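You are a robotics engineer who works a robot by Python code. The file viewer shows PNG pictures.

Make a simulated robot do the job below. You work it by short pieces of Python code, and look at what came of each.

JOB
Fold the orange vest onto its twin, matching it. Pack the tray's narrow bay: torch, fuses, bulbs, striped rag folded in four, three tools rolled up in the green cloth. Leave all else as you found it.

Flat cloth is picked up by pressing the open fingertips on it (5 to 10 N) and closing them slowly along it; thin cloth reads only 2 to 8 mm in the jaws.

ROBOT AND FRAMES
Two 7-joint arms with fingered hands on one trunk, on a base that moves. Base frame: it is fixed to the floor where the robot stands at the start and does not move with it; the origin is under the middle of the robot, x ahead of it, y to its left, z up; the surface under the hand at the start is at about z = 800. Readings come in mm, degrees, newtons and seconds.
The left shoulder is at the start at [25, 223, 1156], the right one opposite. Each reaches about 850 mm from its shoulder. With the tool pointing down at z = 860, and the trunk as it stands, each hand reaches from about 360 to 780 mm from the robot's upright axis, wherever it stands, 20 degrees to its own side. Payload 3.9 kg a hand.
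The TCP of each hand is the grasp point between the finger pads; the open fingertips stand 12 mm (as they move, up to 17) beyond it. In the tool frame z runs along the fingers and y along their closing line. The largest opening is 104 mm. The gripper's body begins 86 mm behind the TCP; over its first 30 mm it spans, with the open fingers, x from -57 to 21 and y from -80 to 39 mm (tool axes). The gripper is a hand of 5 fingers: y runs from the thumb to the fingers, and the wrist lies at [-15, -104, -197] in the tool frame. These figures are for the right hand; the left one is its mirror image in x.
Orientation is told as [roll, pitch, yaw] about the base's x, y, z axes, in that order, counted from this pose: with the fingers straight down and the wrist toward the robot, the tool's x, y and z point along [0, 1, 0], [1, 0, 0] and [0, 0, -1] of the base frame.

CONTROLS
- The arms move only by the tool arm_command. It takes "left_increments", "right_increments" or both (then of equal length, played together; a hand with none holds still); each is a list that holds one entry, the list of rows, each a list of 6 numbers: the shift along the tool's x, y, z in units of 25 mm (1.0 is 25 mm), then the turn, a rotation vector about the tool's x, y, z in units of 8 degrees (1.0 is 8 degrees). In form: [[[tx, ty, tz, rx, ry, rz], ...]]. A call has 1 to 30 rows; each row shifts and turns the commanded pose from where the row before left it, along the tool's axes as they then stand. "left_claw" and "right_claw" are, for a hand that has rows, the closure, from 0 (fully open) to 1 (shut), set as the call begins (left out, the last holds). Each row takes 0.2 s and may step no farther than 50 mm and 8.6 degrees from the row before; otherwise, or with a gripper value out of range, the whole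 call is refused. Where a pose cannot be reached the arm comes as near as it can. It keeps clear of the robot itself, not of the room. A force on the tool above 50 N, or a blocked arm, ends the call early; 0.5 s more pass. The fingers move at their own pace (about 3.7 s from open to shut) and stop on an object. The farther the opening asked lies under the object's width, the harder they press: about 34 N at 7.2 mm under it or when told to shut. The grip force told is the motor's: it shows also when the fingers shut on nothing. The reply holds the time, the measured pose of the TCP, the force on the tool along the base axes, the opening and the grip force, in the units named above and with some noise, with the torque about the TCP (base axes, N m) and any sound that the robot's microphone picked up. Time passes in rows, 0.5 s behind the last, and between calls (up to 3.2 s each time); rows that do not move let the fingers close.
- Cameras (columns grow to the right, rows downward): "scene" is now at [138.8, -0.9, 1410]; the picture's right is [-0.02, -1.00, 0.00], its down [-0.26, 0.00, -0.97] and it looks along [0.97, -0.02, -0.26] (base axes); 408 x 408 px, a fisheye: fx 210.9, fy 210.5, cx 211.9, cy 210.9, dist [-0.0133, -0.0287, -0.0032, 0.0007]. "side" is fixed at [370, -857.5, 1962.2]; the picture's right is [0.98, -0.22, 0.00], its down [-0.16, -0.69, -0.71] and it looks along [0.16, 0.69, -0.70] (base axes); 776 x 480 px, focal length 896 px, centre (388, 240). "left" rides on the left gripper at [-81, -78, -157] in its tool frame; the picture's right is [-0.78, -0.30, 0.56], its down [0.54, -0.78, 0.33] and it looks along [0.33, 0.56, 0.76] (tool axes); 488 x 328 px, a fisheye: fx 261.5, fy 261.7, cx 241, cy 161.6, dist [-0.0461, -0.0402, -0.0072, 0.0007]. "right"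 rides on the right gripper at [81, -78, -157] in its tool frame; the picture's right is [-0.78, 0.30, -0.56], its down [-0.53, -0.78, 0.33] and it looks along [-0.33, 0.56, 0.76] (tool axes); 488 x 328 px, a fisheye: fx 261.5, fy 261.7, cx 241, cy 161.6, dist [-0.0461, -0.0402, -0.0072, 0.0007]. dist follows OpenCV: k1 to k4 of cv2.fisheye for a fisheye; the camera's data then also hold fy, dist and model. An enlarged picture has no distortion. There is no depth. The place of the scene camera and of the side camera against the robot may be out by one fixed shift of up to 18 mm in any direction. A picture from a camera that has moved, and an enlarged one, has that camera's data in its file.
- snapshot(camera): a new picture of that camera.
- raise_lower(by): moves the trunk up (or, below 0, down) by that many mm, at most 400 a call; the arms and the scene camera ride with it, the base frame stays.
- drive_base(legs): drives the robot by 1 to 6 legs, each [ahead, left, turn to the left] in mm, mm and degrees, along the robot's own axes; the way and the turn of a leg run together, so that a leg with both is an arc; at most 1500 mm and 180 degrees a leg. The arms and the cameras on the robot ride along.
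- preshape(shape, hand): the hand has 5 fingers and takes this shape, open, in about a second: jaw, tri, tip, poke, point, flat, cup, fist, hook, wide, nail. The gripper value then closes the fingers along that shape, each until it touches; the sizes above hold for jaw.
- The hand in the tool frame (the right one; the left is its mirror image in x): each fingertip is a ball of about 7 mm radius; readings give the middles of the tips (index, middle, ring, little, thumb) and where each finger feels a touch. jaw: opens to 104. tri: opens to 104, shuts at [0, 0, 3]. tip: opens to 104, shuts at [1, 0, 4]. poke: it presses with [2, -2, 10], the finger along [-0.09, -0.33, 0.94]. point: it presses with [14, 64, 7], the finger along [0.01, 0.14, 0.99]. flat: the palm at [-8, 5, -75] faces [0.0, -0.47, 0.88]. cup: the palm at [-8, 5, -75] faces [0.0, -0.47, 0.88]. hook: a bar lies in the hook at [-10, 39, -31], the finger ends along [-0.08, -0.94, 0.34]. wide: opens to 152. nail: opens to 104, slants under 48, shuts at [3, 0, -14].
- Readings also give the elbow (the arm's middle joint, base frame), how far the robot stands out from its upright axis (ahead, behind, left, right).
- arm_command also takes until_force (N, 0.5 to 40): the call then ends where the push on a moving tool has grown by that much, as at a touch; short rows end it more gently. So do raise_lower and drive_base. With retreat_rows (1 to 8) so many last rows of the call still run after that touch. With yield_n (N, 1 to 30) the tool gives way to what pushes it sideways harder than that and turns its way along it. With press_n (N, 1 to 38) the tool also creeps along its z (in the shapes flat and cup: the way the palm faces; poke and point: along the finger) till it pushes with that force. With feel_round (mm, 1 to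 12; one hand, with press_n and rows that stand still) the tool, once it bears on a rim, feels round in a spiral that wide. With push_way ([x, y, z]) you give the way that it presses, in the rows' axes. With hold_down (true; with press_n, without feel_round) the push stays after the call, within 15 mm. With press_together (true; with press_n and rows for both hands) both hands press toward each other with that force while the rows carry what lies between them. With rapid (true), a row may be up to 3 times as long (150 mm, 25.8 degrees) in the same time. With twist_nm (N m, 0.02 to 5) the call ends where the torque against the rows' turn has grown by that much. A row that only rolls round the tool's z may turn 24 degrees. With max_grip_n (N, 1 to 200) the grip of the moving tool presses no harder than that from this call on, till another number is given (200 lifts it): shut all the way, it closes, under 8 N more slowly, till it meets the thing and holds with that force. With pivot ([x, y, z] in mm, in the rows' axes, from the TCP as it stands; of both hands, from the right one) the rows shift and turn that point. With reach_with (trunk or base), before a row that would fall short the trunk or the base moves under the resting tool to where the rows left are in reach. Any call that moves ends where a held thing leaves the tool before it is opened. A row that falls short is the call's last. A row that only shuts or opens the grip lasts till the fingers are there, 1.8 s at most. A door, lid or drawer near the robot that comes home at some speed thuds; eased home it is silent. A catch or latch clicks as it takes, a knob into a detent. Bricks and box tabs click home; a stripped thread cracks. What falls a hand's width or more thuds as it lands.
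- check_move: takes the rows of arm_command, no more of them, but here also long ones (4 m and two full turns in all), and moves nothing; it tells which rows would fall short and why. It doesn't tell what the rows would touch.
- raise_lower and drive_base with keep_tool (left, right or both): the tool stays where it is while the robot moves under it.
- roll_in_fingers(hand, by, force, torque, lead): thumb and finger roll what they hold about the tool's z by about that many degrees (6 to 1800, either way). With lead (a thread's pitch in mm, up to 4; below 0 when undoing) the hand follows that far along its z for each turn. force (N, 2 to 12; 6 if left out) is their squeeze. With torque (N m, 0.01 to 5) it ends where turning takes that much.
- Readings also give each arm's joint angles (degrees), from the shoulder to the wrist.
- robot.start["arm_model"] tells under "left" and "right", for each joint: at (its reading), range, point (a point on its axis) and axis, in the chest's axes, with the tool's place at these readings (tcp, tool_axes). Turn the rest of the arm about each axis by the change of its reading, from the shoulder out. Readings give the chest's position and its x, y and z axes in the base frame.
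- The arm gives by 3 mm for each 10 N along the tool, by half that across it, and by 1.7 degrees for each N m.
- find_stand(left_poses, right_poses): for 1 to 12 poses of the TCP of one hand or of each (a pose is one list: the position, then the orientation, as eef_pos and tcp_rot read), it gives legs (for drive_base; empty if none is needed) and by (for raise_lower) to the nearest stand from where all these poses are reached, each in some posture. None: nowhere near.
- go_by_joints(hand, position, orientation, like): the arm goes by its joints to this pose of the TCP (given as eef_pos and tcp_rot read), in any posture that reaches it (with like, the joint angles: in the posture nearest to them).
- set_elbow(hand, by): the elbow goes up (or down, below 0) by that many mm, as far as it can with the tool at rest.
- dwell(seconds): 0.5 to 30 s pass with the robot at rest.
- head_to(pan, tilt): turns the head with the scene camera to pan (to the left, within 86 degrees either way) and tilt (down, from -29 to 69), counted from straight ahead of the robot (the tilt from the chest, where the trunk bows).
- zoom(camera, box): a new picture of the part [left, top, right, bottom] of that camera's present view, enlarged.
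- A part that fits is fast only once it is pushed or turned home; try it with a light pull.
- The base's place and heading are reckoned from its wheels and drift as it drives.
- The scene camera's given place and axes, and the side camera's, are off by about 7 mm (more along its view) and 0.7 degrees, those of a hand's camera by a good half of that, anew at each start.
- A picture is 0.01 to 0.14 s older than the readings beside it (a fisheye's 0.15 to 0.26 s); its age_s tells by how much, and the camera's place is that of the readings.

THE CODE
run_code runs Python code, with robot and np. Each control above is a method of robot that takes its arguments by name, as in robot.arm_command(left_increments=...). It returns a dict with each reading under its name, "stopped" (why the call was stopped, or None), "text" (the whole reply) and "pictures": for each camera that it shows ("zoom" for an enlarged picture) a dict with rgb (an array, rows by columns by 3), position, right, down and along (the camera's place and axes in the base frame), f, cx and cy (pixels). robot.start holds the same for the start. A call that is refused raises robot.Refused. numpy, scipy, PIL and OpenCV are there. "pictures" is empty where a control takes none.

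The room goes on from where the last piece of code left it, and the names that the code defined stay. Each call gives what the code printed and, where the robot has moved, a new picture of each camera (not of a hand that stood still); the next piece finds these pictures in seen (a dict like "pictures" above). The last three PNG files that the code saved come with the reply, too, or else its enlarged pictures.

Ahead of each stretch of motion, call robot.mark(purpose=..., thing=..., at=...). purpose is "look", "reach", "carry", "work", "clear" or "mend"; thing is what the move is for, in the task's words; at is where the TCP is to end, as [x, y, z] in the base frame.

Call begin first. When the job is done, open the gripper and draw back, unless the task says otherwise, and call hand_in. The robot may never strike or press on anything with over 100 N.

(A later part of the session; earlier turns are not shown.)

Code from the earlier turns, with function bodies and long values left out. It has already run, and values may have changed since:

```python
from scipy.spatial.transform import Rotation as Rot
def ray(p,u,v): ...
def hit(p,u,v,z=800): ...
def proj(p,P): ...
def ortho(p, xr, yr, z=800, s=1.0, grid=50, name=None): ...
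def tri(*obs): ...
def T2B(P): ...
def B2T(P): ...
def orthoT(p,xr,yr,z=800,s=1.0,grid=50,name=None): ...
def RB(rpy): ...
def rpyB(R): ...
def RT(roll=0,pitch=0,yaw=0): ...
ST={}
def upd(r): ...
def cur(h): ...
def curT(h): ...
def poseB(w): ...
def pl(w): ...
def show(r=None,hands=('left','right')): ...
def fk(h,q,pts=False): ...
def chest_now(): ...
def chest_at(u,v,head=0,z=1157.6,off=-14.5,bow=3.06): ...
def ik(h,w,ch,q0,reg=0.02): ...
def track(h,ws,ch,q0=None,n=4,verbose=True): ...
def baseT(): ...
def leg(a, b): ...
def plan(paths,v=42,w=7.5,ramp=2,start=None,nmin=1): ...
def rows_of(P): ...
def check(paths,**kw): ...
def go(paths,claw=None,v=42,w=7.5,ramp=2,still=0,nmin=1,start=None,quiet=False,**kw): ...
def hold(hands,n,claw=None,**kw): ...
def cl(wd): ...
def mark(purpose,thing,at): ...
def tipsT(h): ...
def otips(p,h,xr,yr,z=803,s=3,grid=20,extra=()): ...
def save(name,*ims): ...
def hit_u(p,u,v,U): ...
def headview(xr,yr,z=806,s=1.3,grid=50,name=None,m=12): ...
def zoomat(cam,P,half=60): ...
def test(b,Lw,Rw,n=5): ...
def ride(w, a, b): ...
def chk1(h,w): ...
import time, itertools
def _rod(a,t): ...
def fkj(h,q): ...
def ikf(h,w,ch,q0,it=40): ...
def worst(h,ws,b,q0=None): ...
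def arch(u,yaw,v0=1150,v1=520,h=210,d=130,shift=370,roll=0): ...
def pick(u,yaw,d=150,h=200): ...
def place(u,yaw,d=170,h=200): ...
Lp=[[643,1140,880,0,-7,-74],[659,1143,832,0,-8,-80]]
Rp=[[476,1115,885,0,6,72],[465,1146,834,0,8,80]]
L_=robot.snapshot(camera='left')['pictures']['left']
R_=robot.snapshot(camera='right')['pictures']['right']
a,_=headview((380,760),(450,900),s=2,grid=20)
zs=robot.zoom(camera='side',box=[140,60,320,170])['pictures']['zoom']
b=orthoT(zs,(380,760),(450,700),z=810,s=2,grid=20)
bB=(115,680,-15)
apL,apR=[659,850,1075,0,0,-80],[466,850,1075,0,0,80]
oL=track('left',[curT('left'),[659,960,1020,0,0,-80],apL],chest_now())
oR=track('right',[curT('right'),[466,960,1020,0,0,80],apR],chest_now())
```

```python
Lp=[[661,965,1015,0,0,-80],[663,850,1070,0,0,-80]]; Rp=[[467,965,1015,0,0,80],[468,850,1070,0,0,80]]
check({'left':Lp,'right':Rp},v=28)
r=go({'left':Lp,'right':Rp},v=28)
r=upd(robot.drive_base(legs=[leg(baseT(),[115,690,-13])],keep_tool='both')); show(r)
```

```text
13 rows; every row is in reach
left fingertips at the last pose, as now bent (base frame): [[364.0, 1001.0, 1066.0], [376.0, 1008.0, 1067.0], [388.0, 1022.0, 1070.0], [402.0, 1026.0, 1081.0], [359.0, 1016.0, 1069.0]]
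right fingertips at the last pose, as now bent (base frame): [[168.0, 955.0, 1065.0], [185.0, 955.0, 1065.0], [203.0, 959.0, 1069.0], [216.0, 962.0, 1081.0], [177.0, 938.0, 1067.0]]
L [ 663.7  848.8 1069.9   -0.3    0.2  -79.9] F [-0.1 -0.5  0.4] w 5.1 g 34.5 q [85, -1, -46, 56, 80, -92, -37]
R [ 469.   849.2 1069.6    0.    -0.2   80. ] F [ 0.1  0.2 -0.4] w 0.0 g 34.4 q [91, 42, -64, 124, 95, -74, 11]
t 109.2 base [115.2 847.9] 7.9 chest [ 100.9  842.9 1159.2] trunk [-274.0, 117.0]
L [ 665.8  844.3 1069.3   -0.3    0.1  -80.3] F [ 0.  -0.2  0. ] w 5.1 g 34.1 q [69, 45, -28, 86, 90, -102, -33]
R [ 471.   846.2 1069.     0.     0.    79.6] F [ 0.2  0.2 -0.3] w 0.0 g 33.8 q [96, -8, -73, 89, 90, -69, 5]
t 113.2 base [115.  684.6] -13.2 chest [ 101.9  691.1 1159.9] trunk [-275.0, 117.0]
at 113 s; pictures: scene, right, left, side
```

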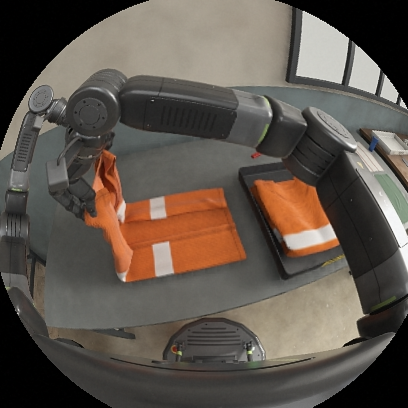

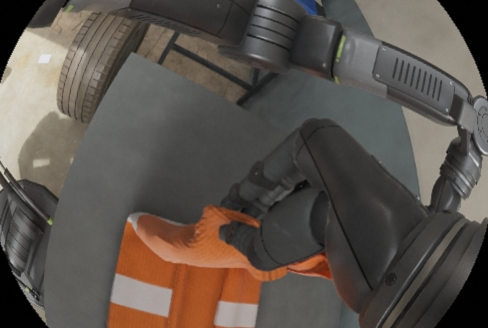

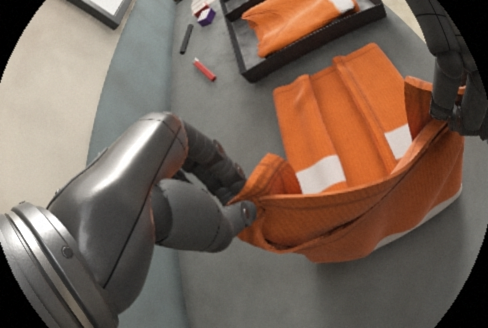

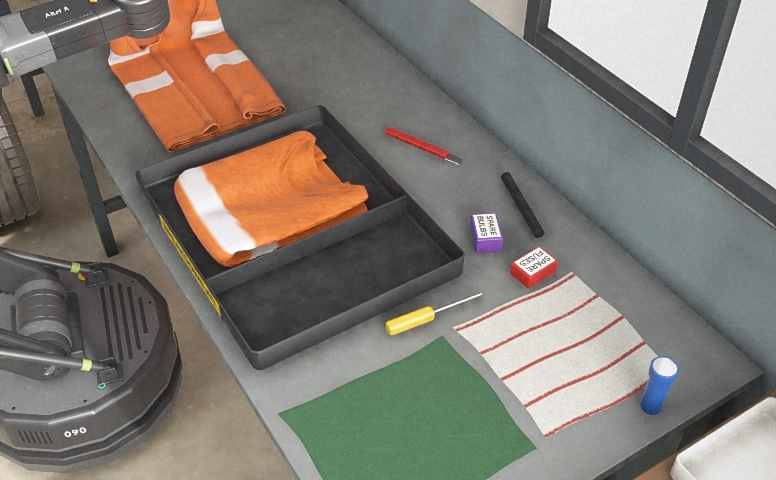

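```python
a,_=headview((380,760),(450,900),s=2,grid=20,name='o1.png')
Lp=[[666,740,1035,0,4,-80],[668,610,930,0,10,-80]]; Rp=[[469,740,1035,0,-4,80],[468,610,930,0,-10,80]]
check({'left':Lp,'right':Rp},v=24)
r=go({'left':Lp,'right':Rp},v=24)
save('o2.png',zoomat('side',[570,620,850],70)['rgb'])
```

```text
14 rows; every row is in reach
left fingertips at the last pose, as now bent (base frame): [[445.0, 774.0, 924.0], [456.0, 782.0, 925.0], [469.0, 794.0, 929.0], [483.0, 797.0, 940.0], [440.0, 789.0, 929.0]]
right fingertips at the last pose, as now bent (base frame): [[243.0, 726.0, 926.0], [261.0, 727.0, 926.0], [278.0, 729.0, 930.0], [292.0, 730.0, 942.0], [253.0, 709.0, 925.0]]
L [667.7 607.9 929.7   0.2  10.  -80.1] F [ 0.2 -0.2  0.2] w 5.1 g 33.8 q [68, 16, -49, 74, 66, -88, -23]
R [467.5 607.9 929.9  -0.   -9.8  79.9] F [0.3 0.6 0.1] w 0.0 g 34.3 q [74, 39, -78, 115, 95, -52, -24]
t 117.8 base [115.  684.7] -13.2 chest [ 101.4  687.6 1160.2] trunk [-275.0, 117.0]
at 118 s; pictures: scene, right, left, side, o1.png, o2.png
```

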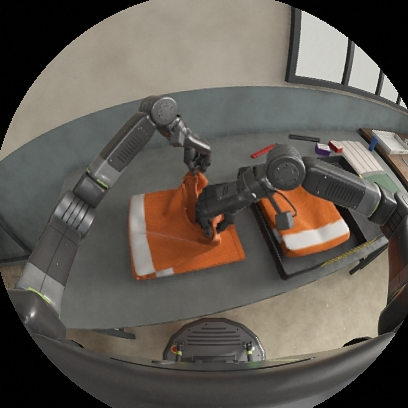

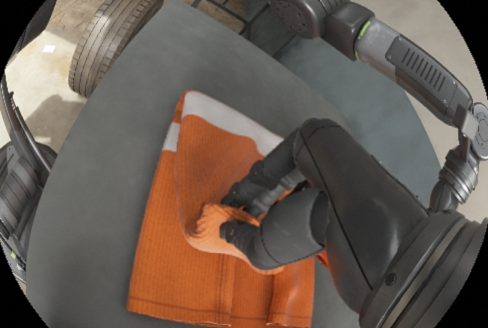

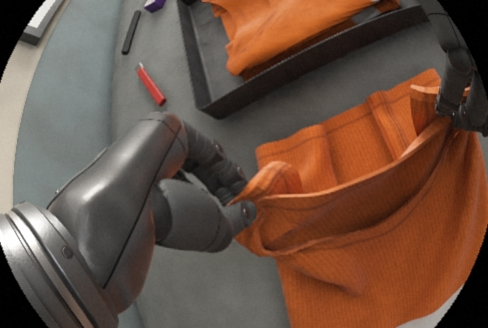

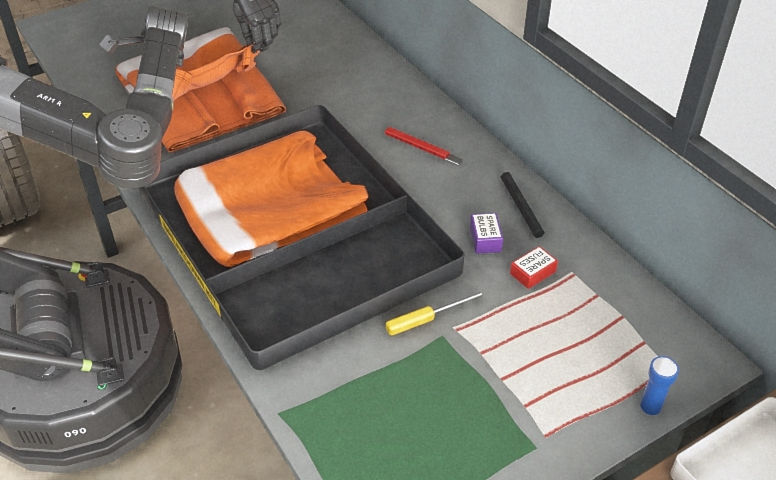

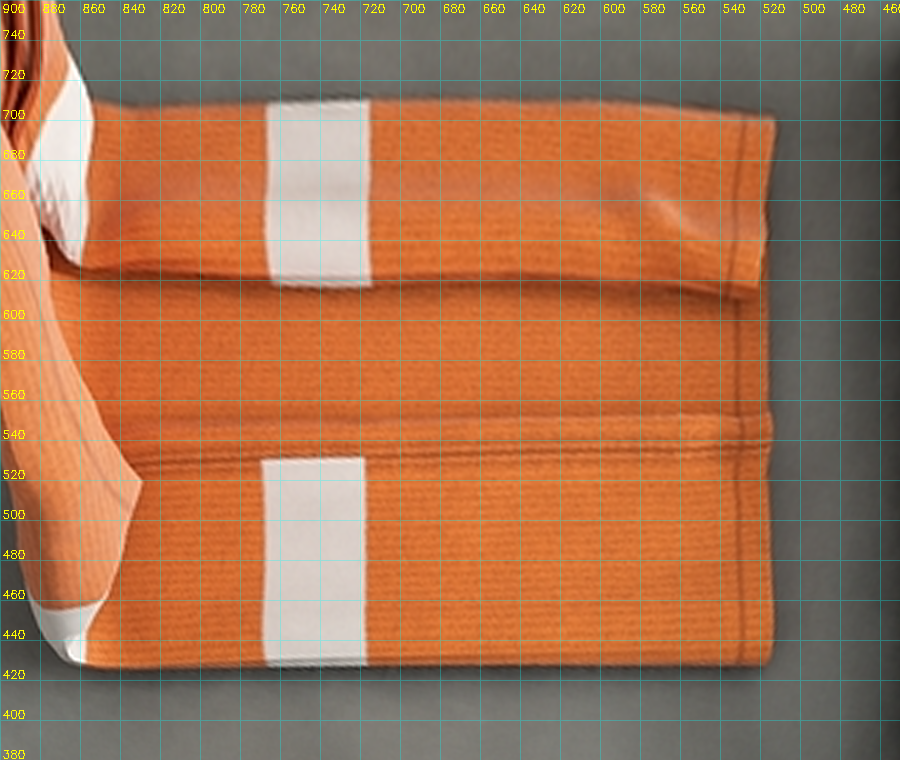

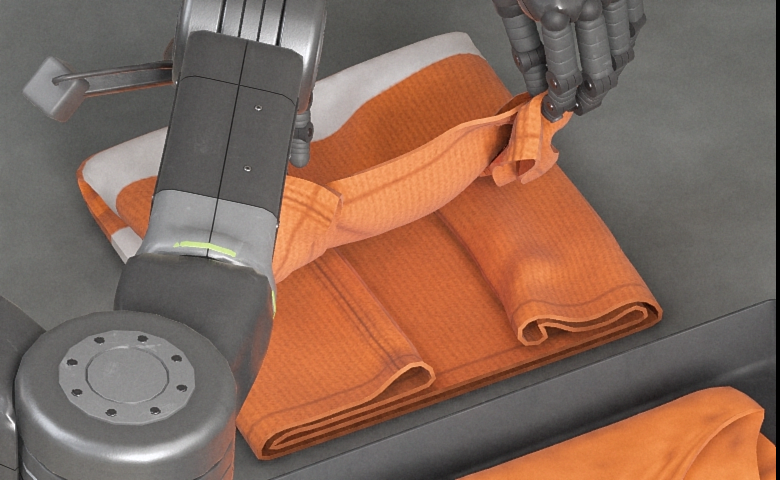

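```python
a,_=headview((380,760),(450,920),z=825,s=2,grid=20,name='o1.png')
```

```text
at 121 s; pictures: o1.png
```

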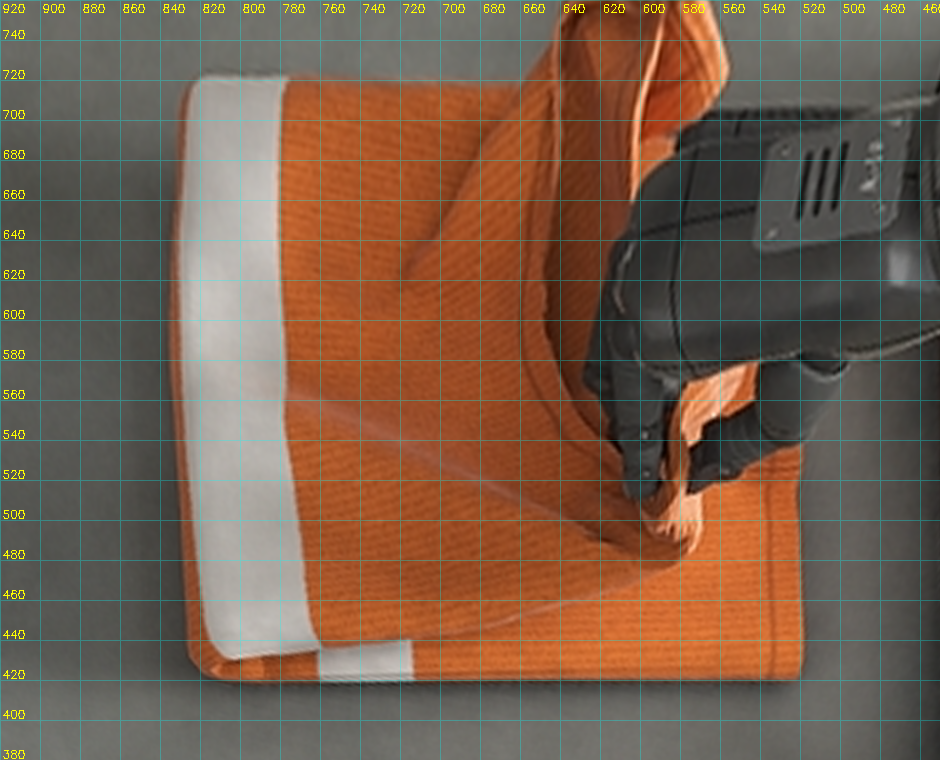

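```python
Lp=[[669,555,885,0,16,-80],[670,530,848,0,20,-80]]; Rp=[[467,558,885,0,-16,80],[465,534,848,0,-20,80]]
check({'left':Lp,'right':Rp},v=16)
r=go({'left':Lp,'right':Rp},v=16)
save('o2.png',zoomat('side',[570,560,830],55)['rgb'])
a,_=headview((380,760),(430,900),z=825,s=2,grid=20,name='o1.png')
```

```text
10 rows; every row is in reach
left fingertips at the last pose, as now bent (base frame): [[471.0, 702.0, 839.0], [482.0, 710.0, 841.0], [496.0, 722.0, 846.0], [511.0, 723.0, 856.0], [467.0, 716.0, 848.0]]
right fingertips at the last pose, as now bent (base frame): [[264.0, 657.0, 845.0], [282.0, 658.0, 843.0], [300.0, 658.0, 847.0], [314.0, 657.0, 859.0], [274.0, 641.0, 840.0]]
L [669.3 529.2 848.2   0.   19.9 -80. ] F [0.3 0.1 0.7] w 5.1 g 34.1 q [73, -2, -61, 45, 63, -80, -27]
R [465.3 534.1 848.7  -0.1 -20.4  80.1] F [0.5 1.6 3.6] w 0.0 g 33.9 q [55, 50, -71, 107, 112, -47, -61]
t 123.7 base [115.  684.7] -13.2 chest [ 100.6  686.9 1160.1] trunk [-275.0, 117.0]
at 125 s; pictures: scene, right, left, side, o2.png, o1.png
```

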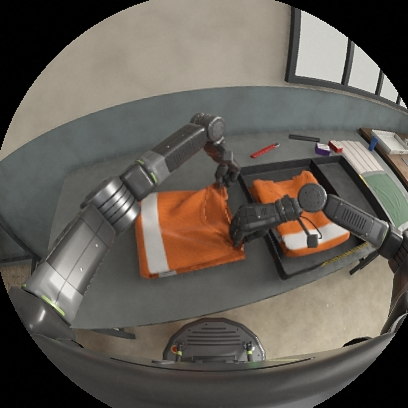

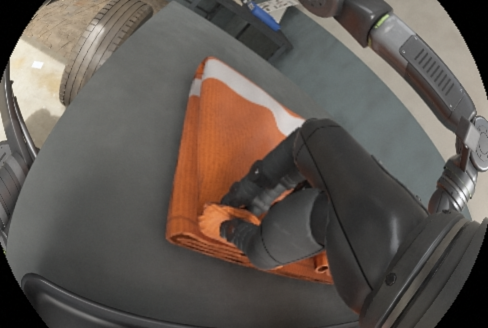

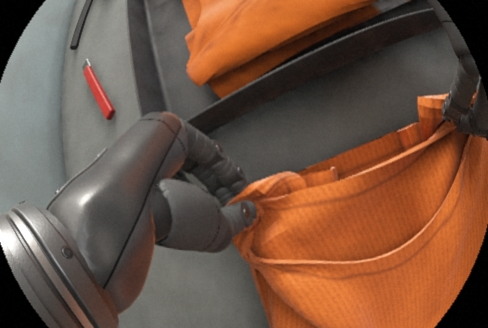

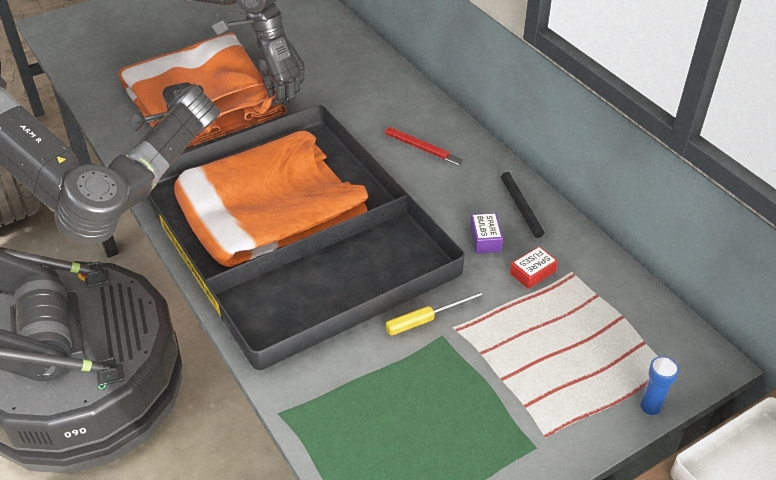

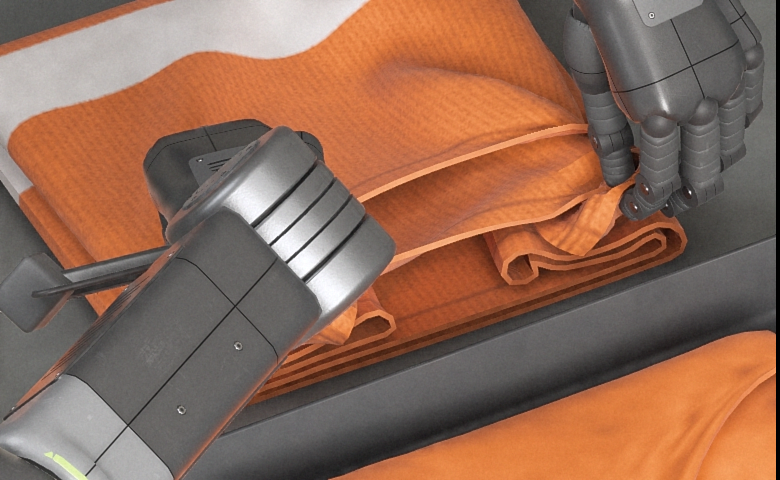

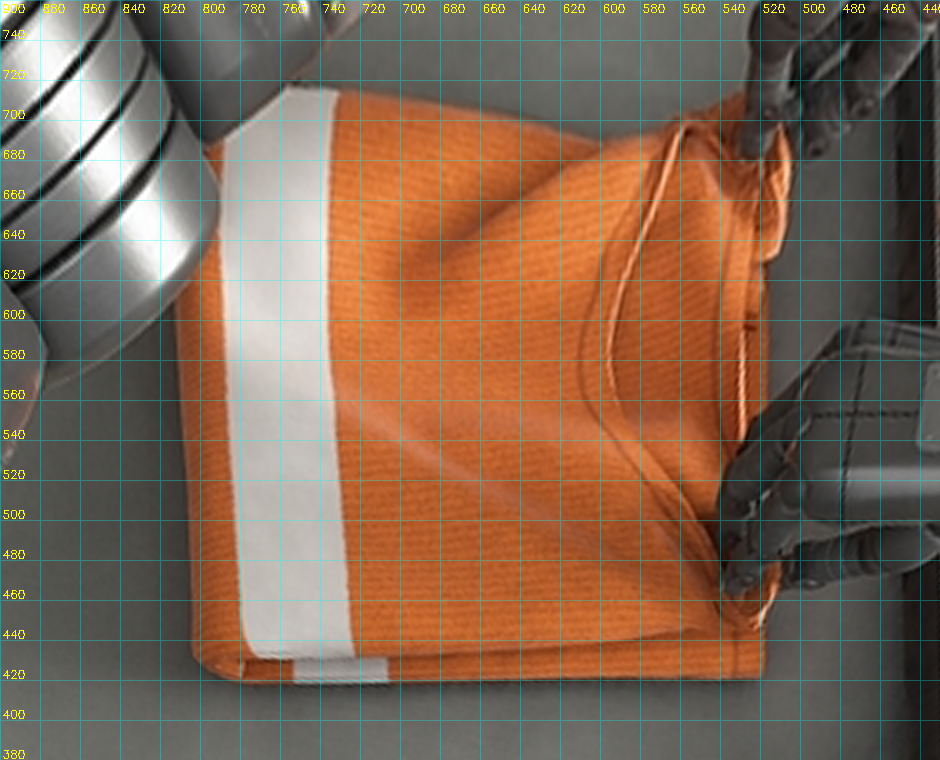

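```python
mark('clear','let go of the shoulders of the orange vest',[450,545,905])
r=go({'left':[[669,514,848,0,16,-80]],'right':[[465,517,852,0,-14,80]]},claw={'left':cl(40),'right':cl(40)},v=14,ramp=0,nmin=8,quiet=True)
Lp=[[669,500,880,0,10,-78],[680,530,920,0,8,-50],[690,555,920,0,8,-30]]; Rp=[[465,503,882,0,-8,78],[455,525,920,0,-6,45],[445,545,920,0,-8,10]]
check({'left':Lp,'right':Rp},v=25)
r=go({'left':Lp,'right':Rp},v=25,claw={'left':cl(70),'right':cl(70)})
save('o2.png',zoomat('side',[570,560,830],55)['rgb'])
a,_=headview((380,760),(430,900),z=825,s=2,grid=20,name='o1.png')
```

```text
13 rows; every row is in reach
left fingertips at the last pose, as now bent (base frame): [[503.0, 735.0, 913.0], [507.0, 752.0, 912.0], [511.0, 768.0, 916.0], [517.0, 781.0, 928.0], [451.0, 752.0, 921.0]]
right fingertips at the last pose, as now bent (base frame): [[270.0, 677.0, 920.0], [279.0, 662.0, 921.0], [286.0, 648.0, 925.0], [293.0, 634.0, 937.0], [225.0, 645.0, 914.0]]
L [690.5 555.5 920.6  -0.1   8.  -29.9] F [-0.  -0.4  0.2] w 72.0 g 0.3 q [73, 11, -62, 74, 47, -82, 36]
R [444.9 544.9 920.5   0.   -8.1  10. ] F [ 0.3 -0.1  0.2] w 67.6 g 0.0 q [66, 41, -77, 143, 30, -88, 70]
t 131.2 base [115.  684.7] -13.2 chest [ 101.2  687.3 1159.3] trunk [-275.0, 117.0]
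at 131 s; pictures: scene, right, left, side, o2.png, o1.png
```

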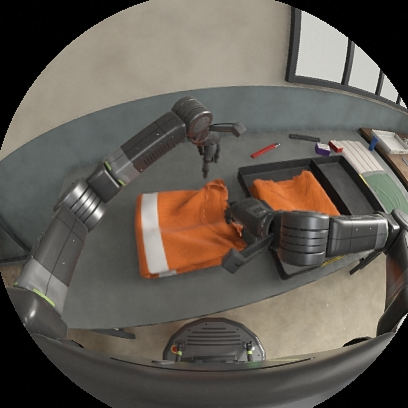

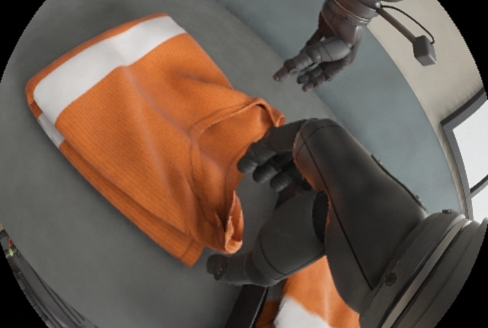

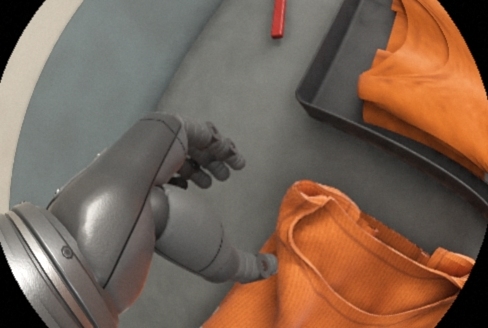

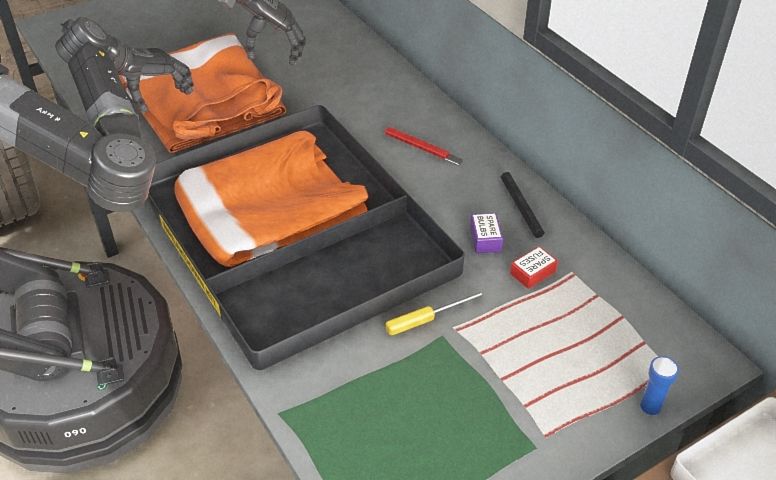

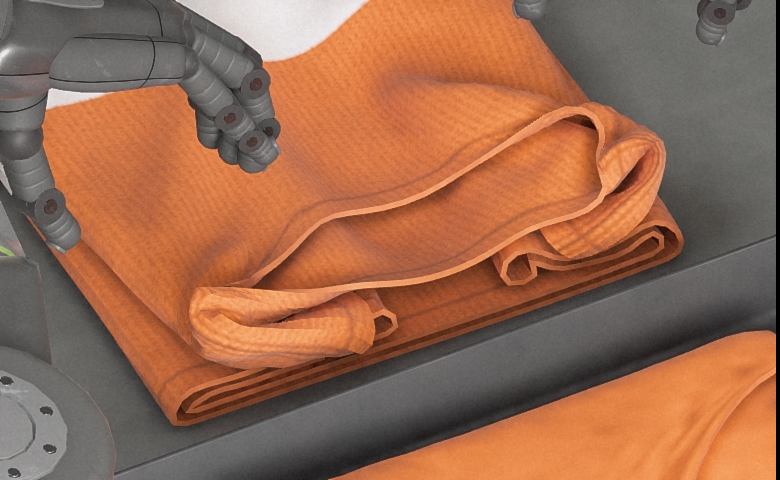

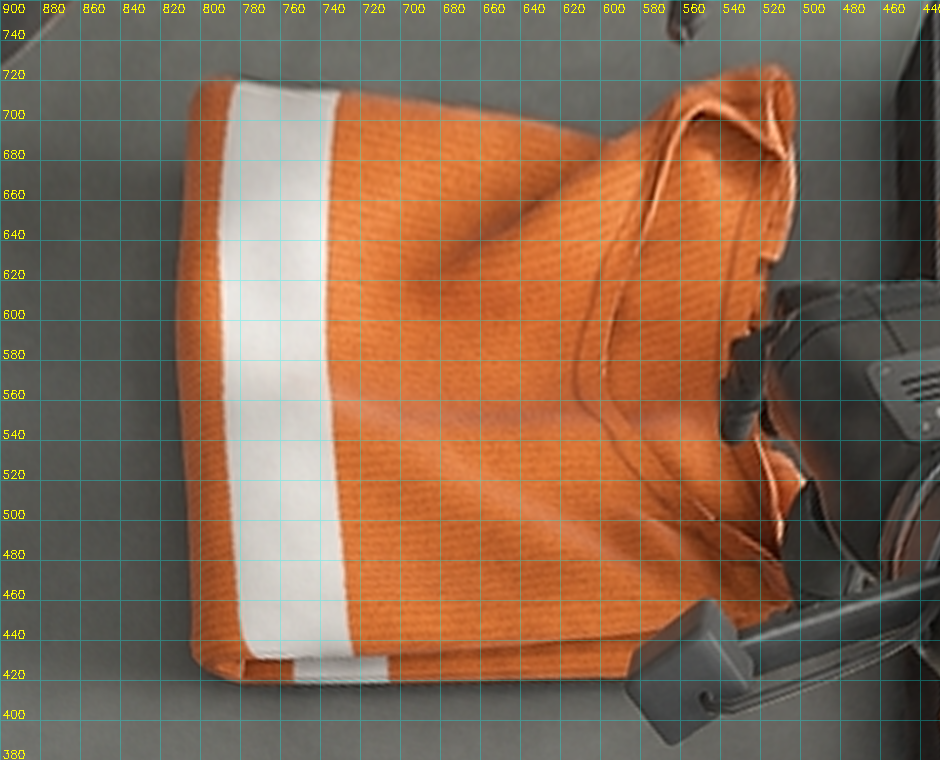

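```python
def Rt(w): return Rot.from_euler('xyz',w[3:6],degrees=True)
def pack(GL,GR,c,psi,rho,relax=0):
    # both grips turned as one body: rho about the grip line, psi about z, centre moved to c
    GL,GR=np.array(GL,float),np.array(GR,float); c0=(GL[:3]+GR[:3])/2
    Q=Rot.from_euler('z',psi,degrees=True)*Rot.from_euler('x',rho,degrees=True); out=[]
    for G in (GL,GR):
        G=G.copy(); G[4]*=1-relax
        e=(Q*Rt(G)).as_euler('xyz',degrees=True)
        out.append(np.r_[np.array(c)+Q.apply(G[:3]-c0),e])
    return out
GL=[680,552,826,0,16,-25]; GR=[452,548,826,0,-16,5]
def seqtest(seq,b,q0=None,v=True):
    ch=chest_at(*b); qs=dict(q0) if q0 else {h:np.array(ST[h+'_joint angles'],float) for h in('left','right')}; W=0
    for s in seq:
        for h,w in zip(('left','right'),s):
            qs[h],e=ikf(h,w,ch,qs[h]); W=max(W,e)
            if v: print(h[0],np.round(w),round(e),np.round(qs[h]))
    return W,qs
lift=[(GL,GR),pack(GL,GR,[566,600,950],5,-15,.5),pack(GL,GR,[566,640,1080],20,-35,1),pack(GL,GR,[566,640,1170],45,-40,1),pack(GL,GR,[566,640,1170],57,-40,1)]
W,qs=seqtest(lift,tuple(baseT()))
print(W)
lay=[pack(GL,GR,[430,285,1170],90,-40,1),pack(GL,GR,[400,285,1120],90,-40,1),pack(GL,GR,[530,285,1010],90,-25,.7),pack(GL,GR,[660,285,880],90,0,.3)]
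for b in itertools.product([30,90],[120,200,280],[10,20,30]):
    print(b,round(seqtest(lay,b,qs,False)[0]))
```

```text
l [680 552 826   0  16 -25] 0 [ 68.   6. -65.  62.  45. -79.  37.]
r [452 548 826   0 -16   5] 0 [ 51.  41. -89. 135.  -3. -80.  78.]
l [679. 612. 949. -14.   1. -21.] 0 [ 66.  26. -54.  94.  48. -79.  50.]
r [453. 588. 951. -15.  -6.  12.] 0 [  76.   19.  -82.  136.   33. -111.   71.]
l [ 673.  681. 1079.  -32.  -14.   -1.] 0 [ 62.  40. -40. 118.  41. -79.  74.]
r [ 459.  599. 1081.  -35.    3.   24.] 0 [ 109.   10.  -81.  125.   67. -110.   59.]
l [ 646.  722. 1169.  -37.  -16.   25.] 0 [  75.   35.  -40.  126.   30. -110.   95.]
r [ 486.  558. 1171.  -40.    3.   49.] 0 [113.  27. -70. 125.  73. -94.  21.]
l [ 627.  736. 1169.  -37.  -16.   37.] 0 [ 102.   43.  -72.  129.   44. -111.  125.]
r [ 505.  544. 1171.  -40.    3.   61.] 0 [108.  34. -67. 124.  75. -83.   4.]
0.4442330826295994
(30, 120, 10) 22
(30, 120, 20) 11
(30, 120, 30) 42
(30, 200, 10) 10
(30, 200, 20) 26
(30, 200, 30) 53
(30, 280, 10) 34
(30, 280, 20) 35
(30, 280, 30) 76
(90, 120, 10) 66
(90, 120, 20) 39
(90, 120, 30) 45
(90, 200, 10) 48
(90, 200, 20) 58
(90, 200, 30) 79
(90, 280, 10) 62
(90, 280, 20) 71
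(90, 280, 30) 86
at 131 s; pictures: none, as the robot has not moved
```

```python
for yl in (-25,-40,-50):
  GL=[680,552,826,0,16,yl]; GR=[452,548,826,0,-16,5]
  for rho in (-40,-55):
    lay=[pack(GL,GR,[430,285,1170],90,rho,1),pack(GL,GR,[400,285,1120],90,rho,1),pack(GL,GR,[530,285,1010],90,rho*.7,1),pack(GL,GR,[660,285,880],90,-5,1)]
    out=[]
    for b in itertools.product([-10,30,70],[150,220,290],[0,10,20]):
        w=round(seqtest(lay,b,qs,False)[0])
        if w<12: out.append((b,w))
    print(yl,rho,out)
```

```text
-25 -40 [((-10, 150, 10), 4), ((-10, 220, 10), 0), ((30, 150, 20), 9)]
-25 -55 []
-40 -40 [((-10, 150, 10), 5), ((-10, 150, 20), 2), ((-10, 220, 10), 0), ((-10, 290, 10), 0), ((30, 150, 20), 9), ((30, 290, 10), 11)]
-40 -55 []
-50 -40 [((-10, 150, 20), 0), ((-10, 220, 10), 0), ((-10, 220, 20), 5), ((-10, 290, 10), 0), ((30, 290, 10), 11)]
-50 -55 []
at 131 s; pictures: none, as the robot has not moved
```

```python
mark('reach','folded orange vest, both side folds',[452,548,822])
r=go({'left':[[685,560,868,0,16,-35]],'right':[[450,550,868,0,-16,5]]},v=25)
L_=robot.snapshot(camera='left')['pictures']['left']; R_=robot.snapshot(camera='right')['pictures']['right']
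save('o1.png',otips(L_,'left',(600,770),(470,660),z=808),otips(R_,'right',(380,550),(470,660),z=808))
zs=zoomat('side',[570,560,830],55); save('o2.png',zs['rgb'])
```

```text
L [684.7 559.9 867.7   0.1  15.8 -35.1] F [ 0.3 -0.3  0.2] w 72.0 g 0.0 q [71, 8, -64, 64, 51, -81, 26]
R [449.4 550.  867.5   0.1 -15.8   5.1] F [-0.1 -0.1  0. ] w 67.6 g 0.1 q [54, 40, -86, 140, 4, -86, 76]
t 132.8 base [115.  684.7] -13.2 chest [ 101.1  687.2 1159.3] trunk [-275.0, 117.0]
at 133 s; pictures: scene, right, left, side, o1.png, o2.png
```

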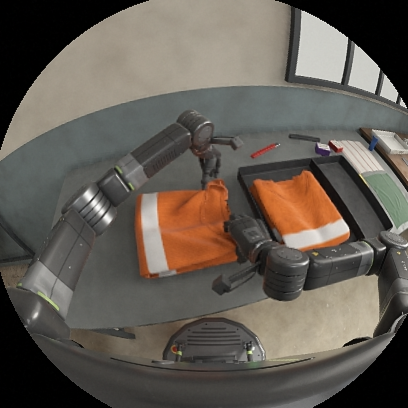

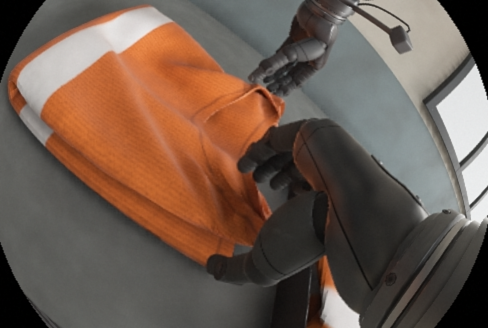

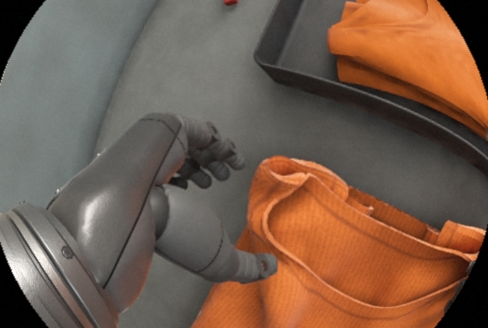

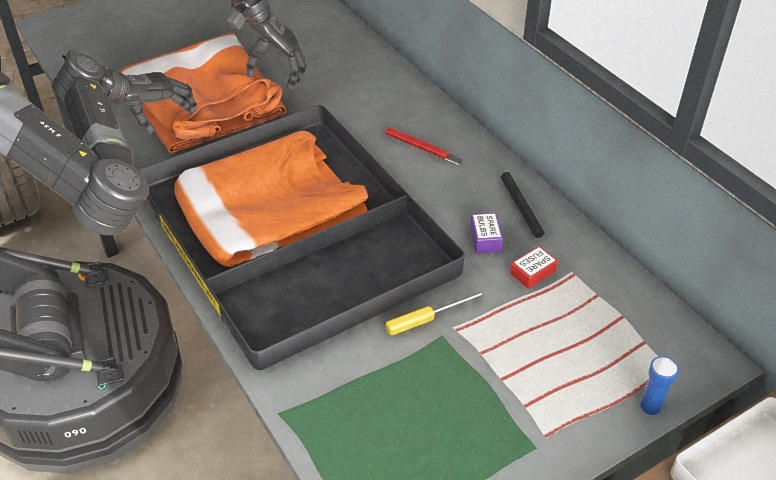

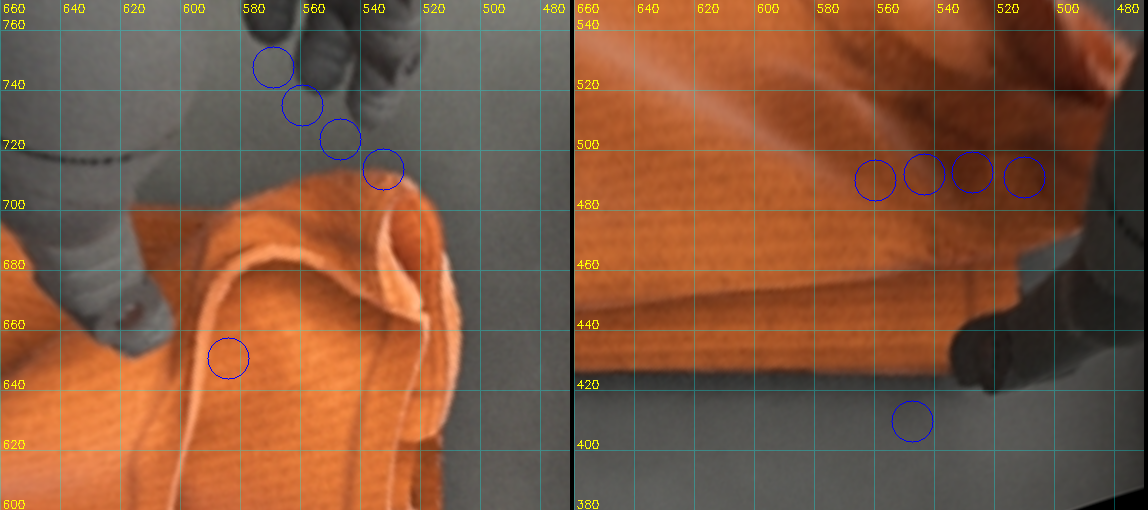

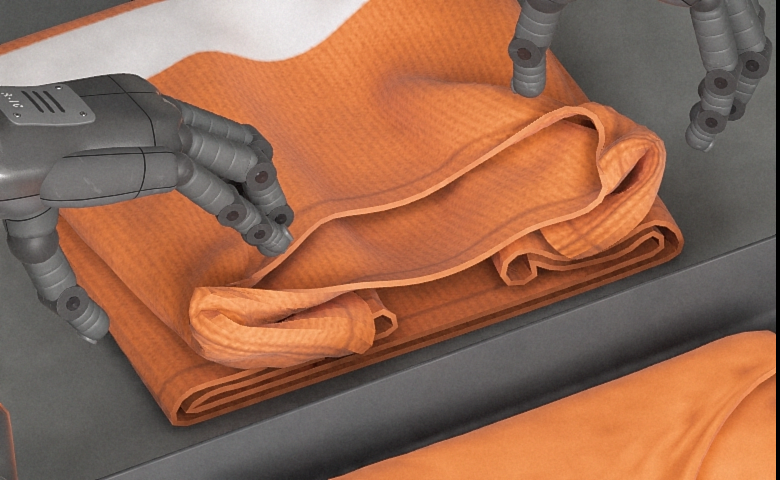

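```python
r=go({'left':[[685,569,838,0,16,-35]],'right':[[452,559,838,0,-16,5]]},v=12,ramp=1,quiet=True)
r=hold(['left','right'],8,press_n=8)
print(tipsT('left'),tipsT('right'))
save('o1.png',zoomat('side',[570,560,830],55)['rgb'])
```

```text
L [681.7 570.9 825.6  -0.1  16.5 -35.1] F [ 0.5 -1.1  3.4] w 67.9 g 0.1 q [67, 9, -64, 63, 49, -77, 25]
R [456.6 559.1 824.6   0.  -16.2   5.1] F [-1.7 -1.1  8.6] w 71.3 g 0.1 q [50, 38, -89, 134, -4, -81, 78]
t 136.4 base [115.  684.6] -13.2 chest [  99.6  687.3 1159.9] trunk [-275.0, 117.0]
[[710.4 543.3 809.5]
 [720.3 557.7 810.3]
 [731.7 570.2 812.9]
 [744.6 579.9 824.8]
 [647.8 595.3 835.9]] [[497.  568.7 832.3]
 [498.8 552.2 832.9]
 [499.6 536.2 836.5]
 [497.9 518.9 847.9]
 [416.6 556.1 809.9]]
at 136 s; pictures: scene, right, left, side, o1.png
```

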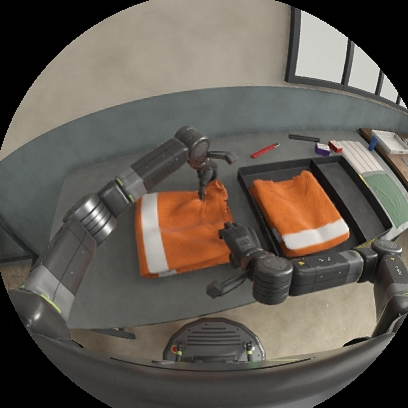

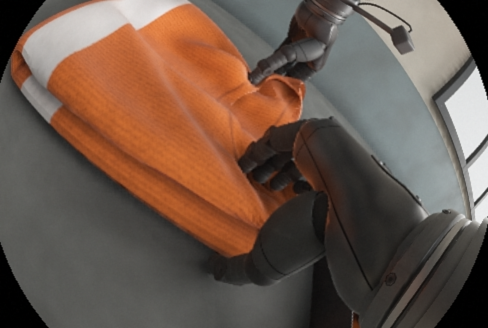

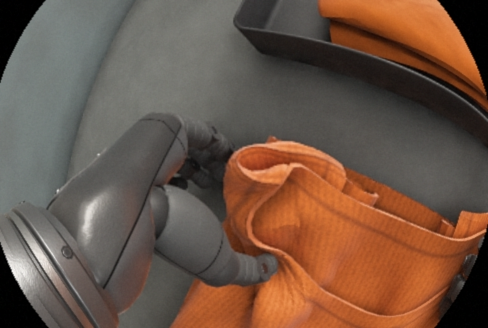

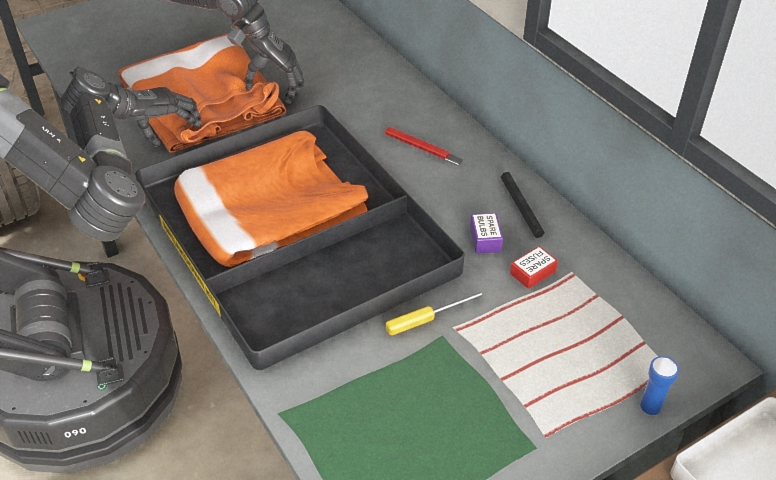

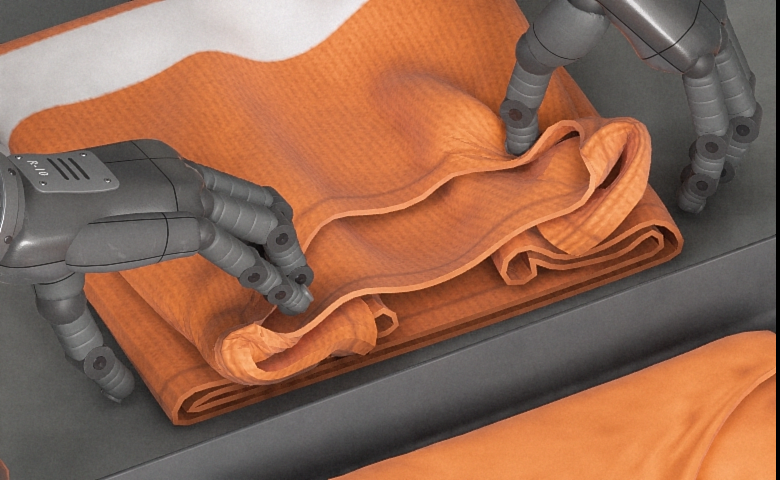

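```python
L0,R0_=curT('left'),curT('right')
Lp=[L0+[-3,2,-1,0,15,0]]; Rp=[R0_+[3,0,-1,0,-15,0]]
check({'left':Lp,'right':Rp},w=2,ramp=0)
mark('work','pinch the folded orange vest',Rp[-1])
r=go({'left':Lp,'right':Rp},w=2,ramp=0,still=7,claw={'left':1,'right':1},press_n=7)
print(tipsT('left'),tipsT('right'))
save('o1.png',zoomat('side',[570,560,830],55)['rgb'])
save('o2.png',zoomat('left',curT('left')[:3],80)['rgb'],zoomat('right',curT('right')[:3],80)['rgb'])
```

```text
8 rows; every row is in reach
left fingertips at the last pose, as now bent (base frame): [[493.0, 744.0, 798.0], [497.0, 761.0, 798.0], [505.0, 776.0, 801.0], [516.0, 788.0, 812.0], [425.0, 770.0, 844.0]]
right fingertips at the last pose, as now bent (base frame): [[292.0, 698.0, 839.0], [298.0, 682.0, 839.0], [304.0, 667.0, 843.0], [304.0, 650.0, 853.0], [227.0, 663.0, 796.0]]
L [673.3 576.2 817.3   0.   31.3 -34.9] F [-1.9  0.6  8.4] w 0.0 g 34.1 q [72, -1, -64, 40, 55, -84, 15]
R [461.9 560.1 824.2  -0.3 -31.7   5.5] F [ 2.1 -0.5  8. ] w 14.3 g 33.8 q [43, 40, -94, 132, -30, -76, 84]
t 139.9 base [115.  684.7] -13.2 chest [  99.   687.7 1159.9] trunk [-275.0, 117.0]
[[668.9 571.6 814.1]
 [677.8 586.8 814.2]
 [689.2 598.9 817. ]
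 [704.5 607.4 826. ]
 [650.5 590.8 829.9]] [[478.1 565.7 830.1]
 [478.1 551.9 827.6]
 [472.6 533.9 828.9]
 [492.2 519.7 855.6]
 [451.5 560.2 817.8]]
at 140 s; pictures: scene, right, left, side, o1.png, o2.png
```

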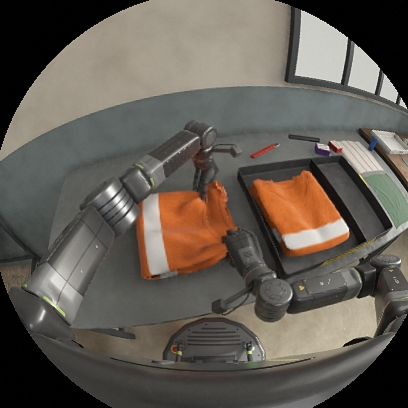

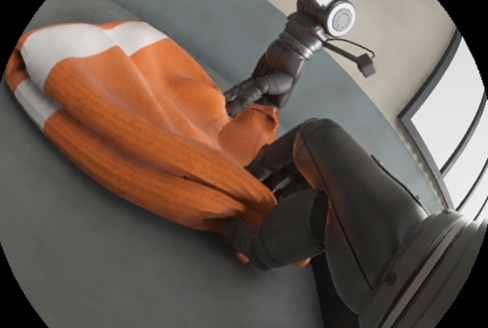

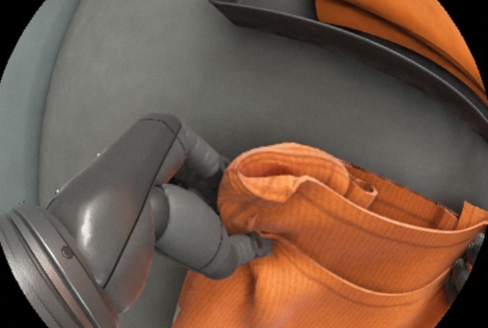

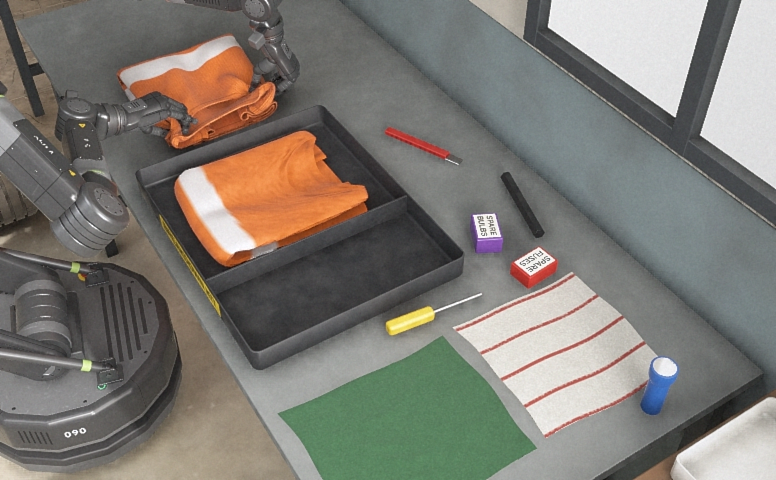

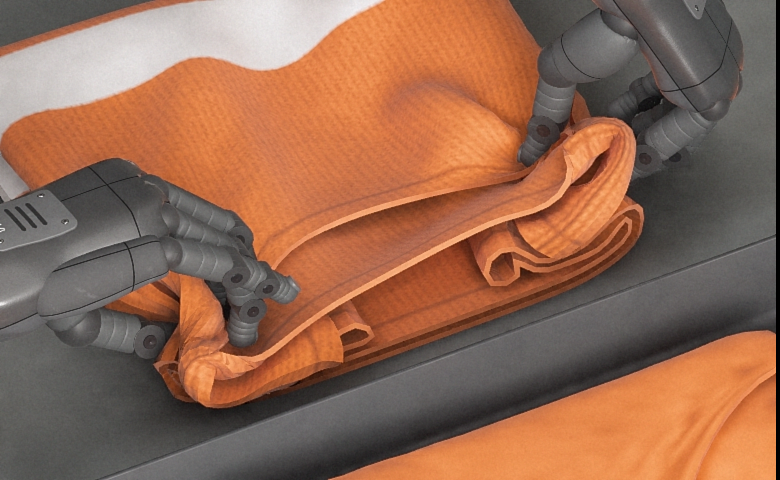

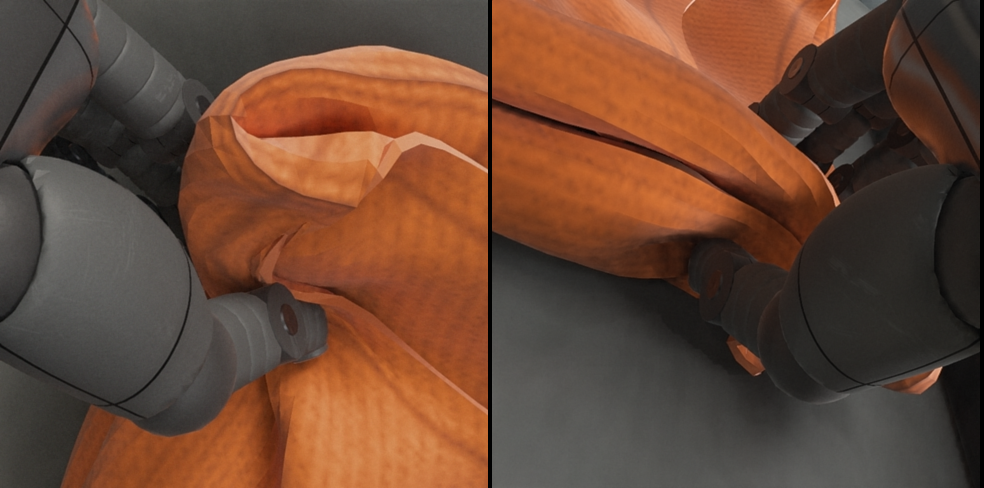

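```python
GL,GR=curT('left'),curT('right'); print((GL+GR)/2)
for rx in (1,.6):
  lift=[(GL,GR),pack(GL,GR,[567,600,930],5,-15,.4*rx),pack(GL,GR,[567,640,1060],20,-35,rx),pack(GL,GR,[567,640,1150],45,-40,rx),pack(GL,GR,[567,640,1160],62,-40,rx)]
  W,qs=seqtest(lift,tuple(baseT()),v=False); print('lift',rx,W)
  for rx2 in (1,.5,.2):
    lay=[pack(GL,GR,[430,285,1160],90,-40,rx),pack(GL,GR,[400,285,1100],90,-40,rx),pack(GL,GR,[520,285,1000],90,-28,(rx+rx2)/2),pack(GL,GR,[645,285,870],90,-3,rx2)]
    out=[]
    for b in itertools.product([-40,0,40],[150,220,290],[0,10,20]):
        w=round(seqtest(lay,b,qs,False)[0])
        if w<8: out.append((b,w))
    print(rx,rx2,out)
s1=pack(GL,GR,[567,572,850],0,-3,.1); s2=pack(GL,GR,[567,600,930],5,-15,.4)
mark('carry','folded orange vest onto its twin',[645,180,870])
r=go({'left':[s1[0],s2[0]],'right':[s1[1],s2[1]]},v=18,w=4)
save('o1.png',zoomat('side',[570,600,880],75)['rgb'])
```

```text
[567.6 568.2 820.8  -0.1  -0.2 -14.7]
lift 1 0.5324596059513951
1 1 [((0, 150, 20), 0), ((0, 220, 10), 0)]
1 0.5 [((0, 220, 10), 0)]
1 0.2 [((0, 220, 10), 1)]
lift 0.6 8.952450111421824
0.6 1 [((0, 150, 10), 5), ((0, 150, 20), 0), ((0, 220, 10), 0), ((0, 290, 10), 0)]
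0.6 0.5 [((0, 150, 10), 5), ((0, 220, 10), 0), ((0, 290, 10), 0)]
0.6 0.2 [((0, 150, 10), 5), ((0, 220, 10), 1), ((0, 290, 10), 6)]
L [671.8 617.7 920.7 -12.4   9.8 -33. ] F [-0.7 -0.4 -0.4] w 0.0 g 34.4 q [65, 23, -51, 85, 56, -82, 32]
R [463.8 584.5 930.5 -16.  -16.5  14.8] F [ 0.8 -0.2 -0.8] w 7.4 g 33.9 q [61, 23, -81, 140, 8, -107, 60]
t 142.4 base [115.  684.6] -13.2 chest [ 101.2  688.4 1160.3] trunk [-275.0, 117.0]
at 143 s; pictures: scene, right, left, side, o1.png
```

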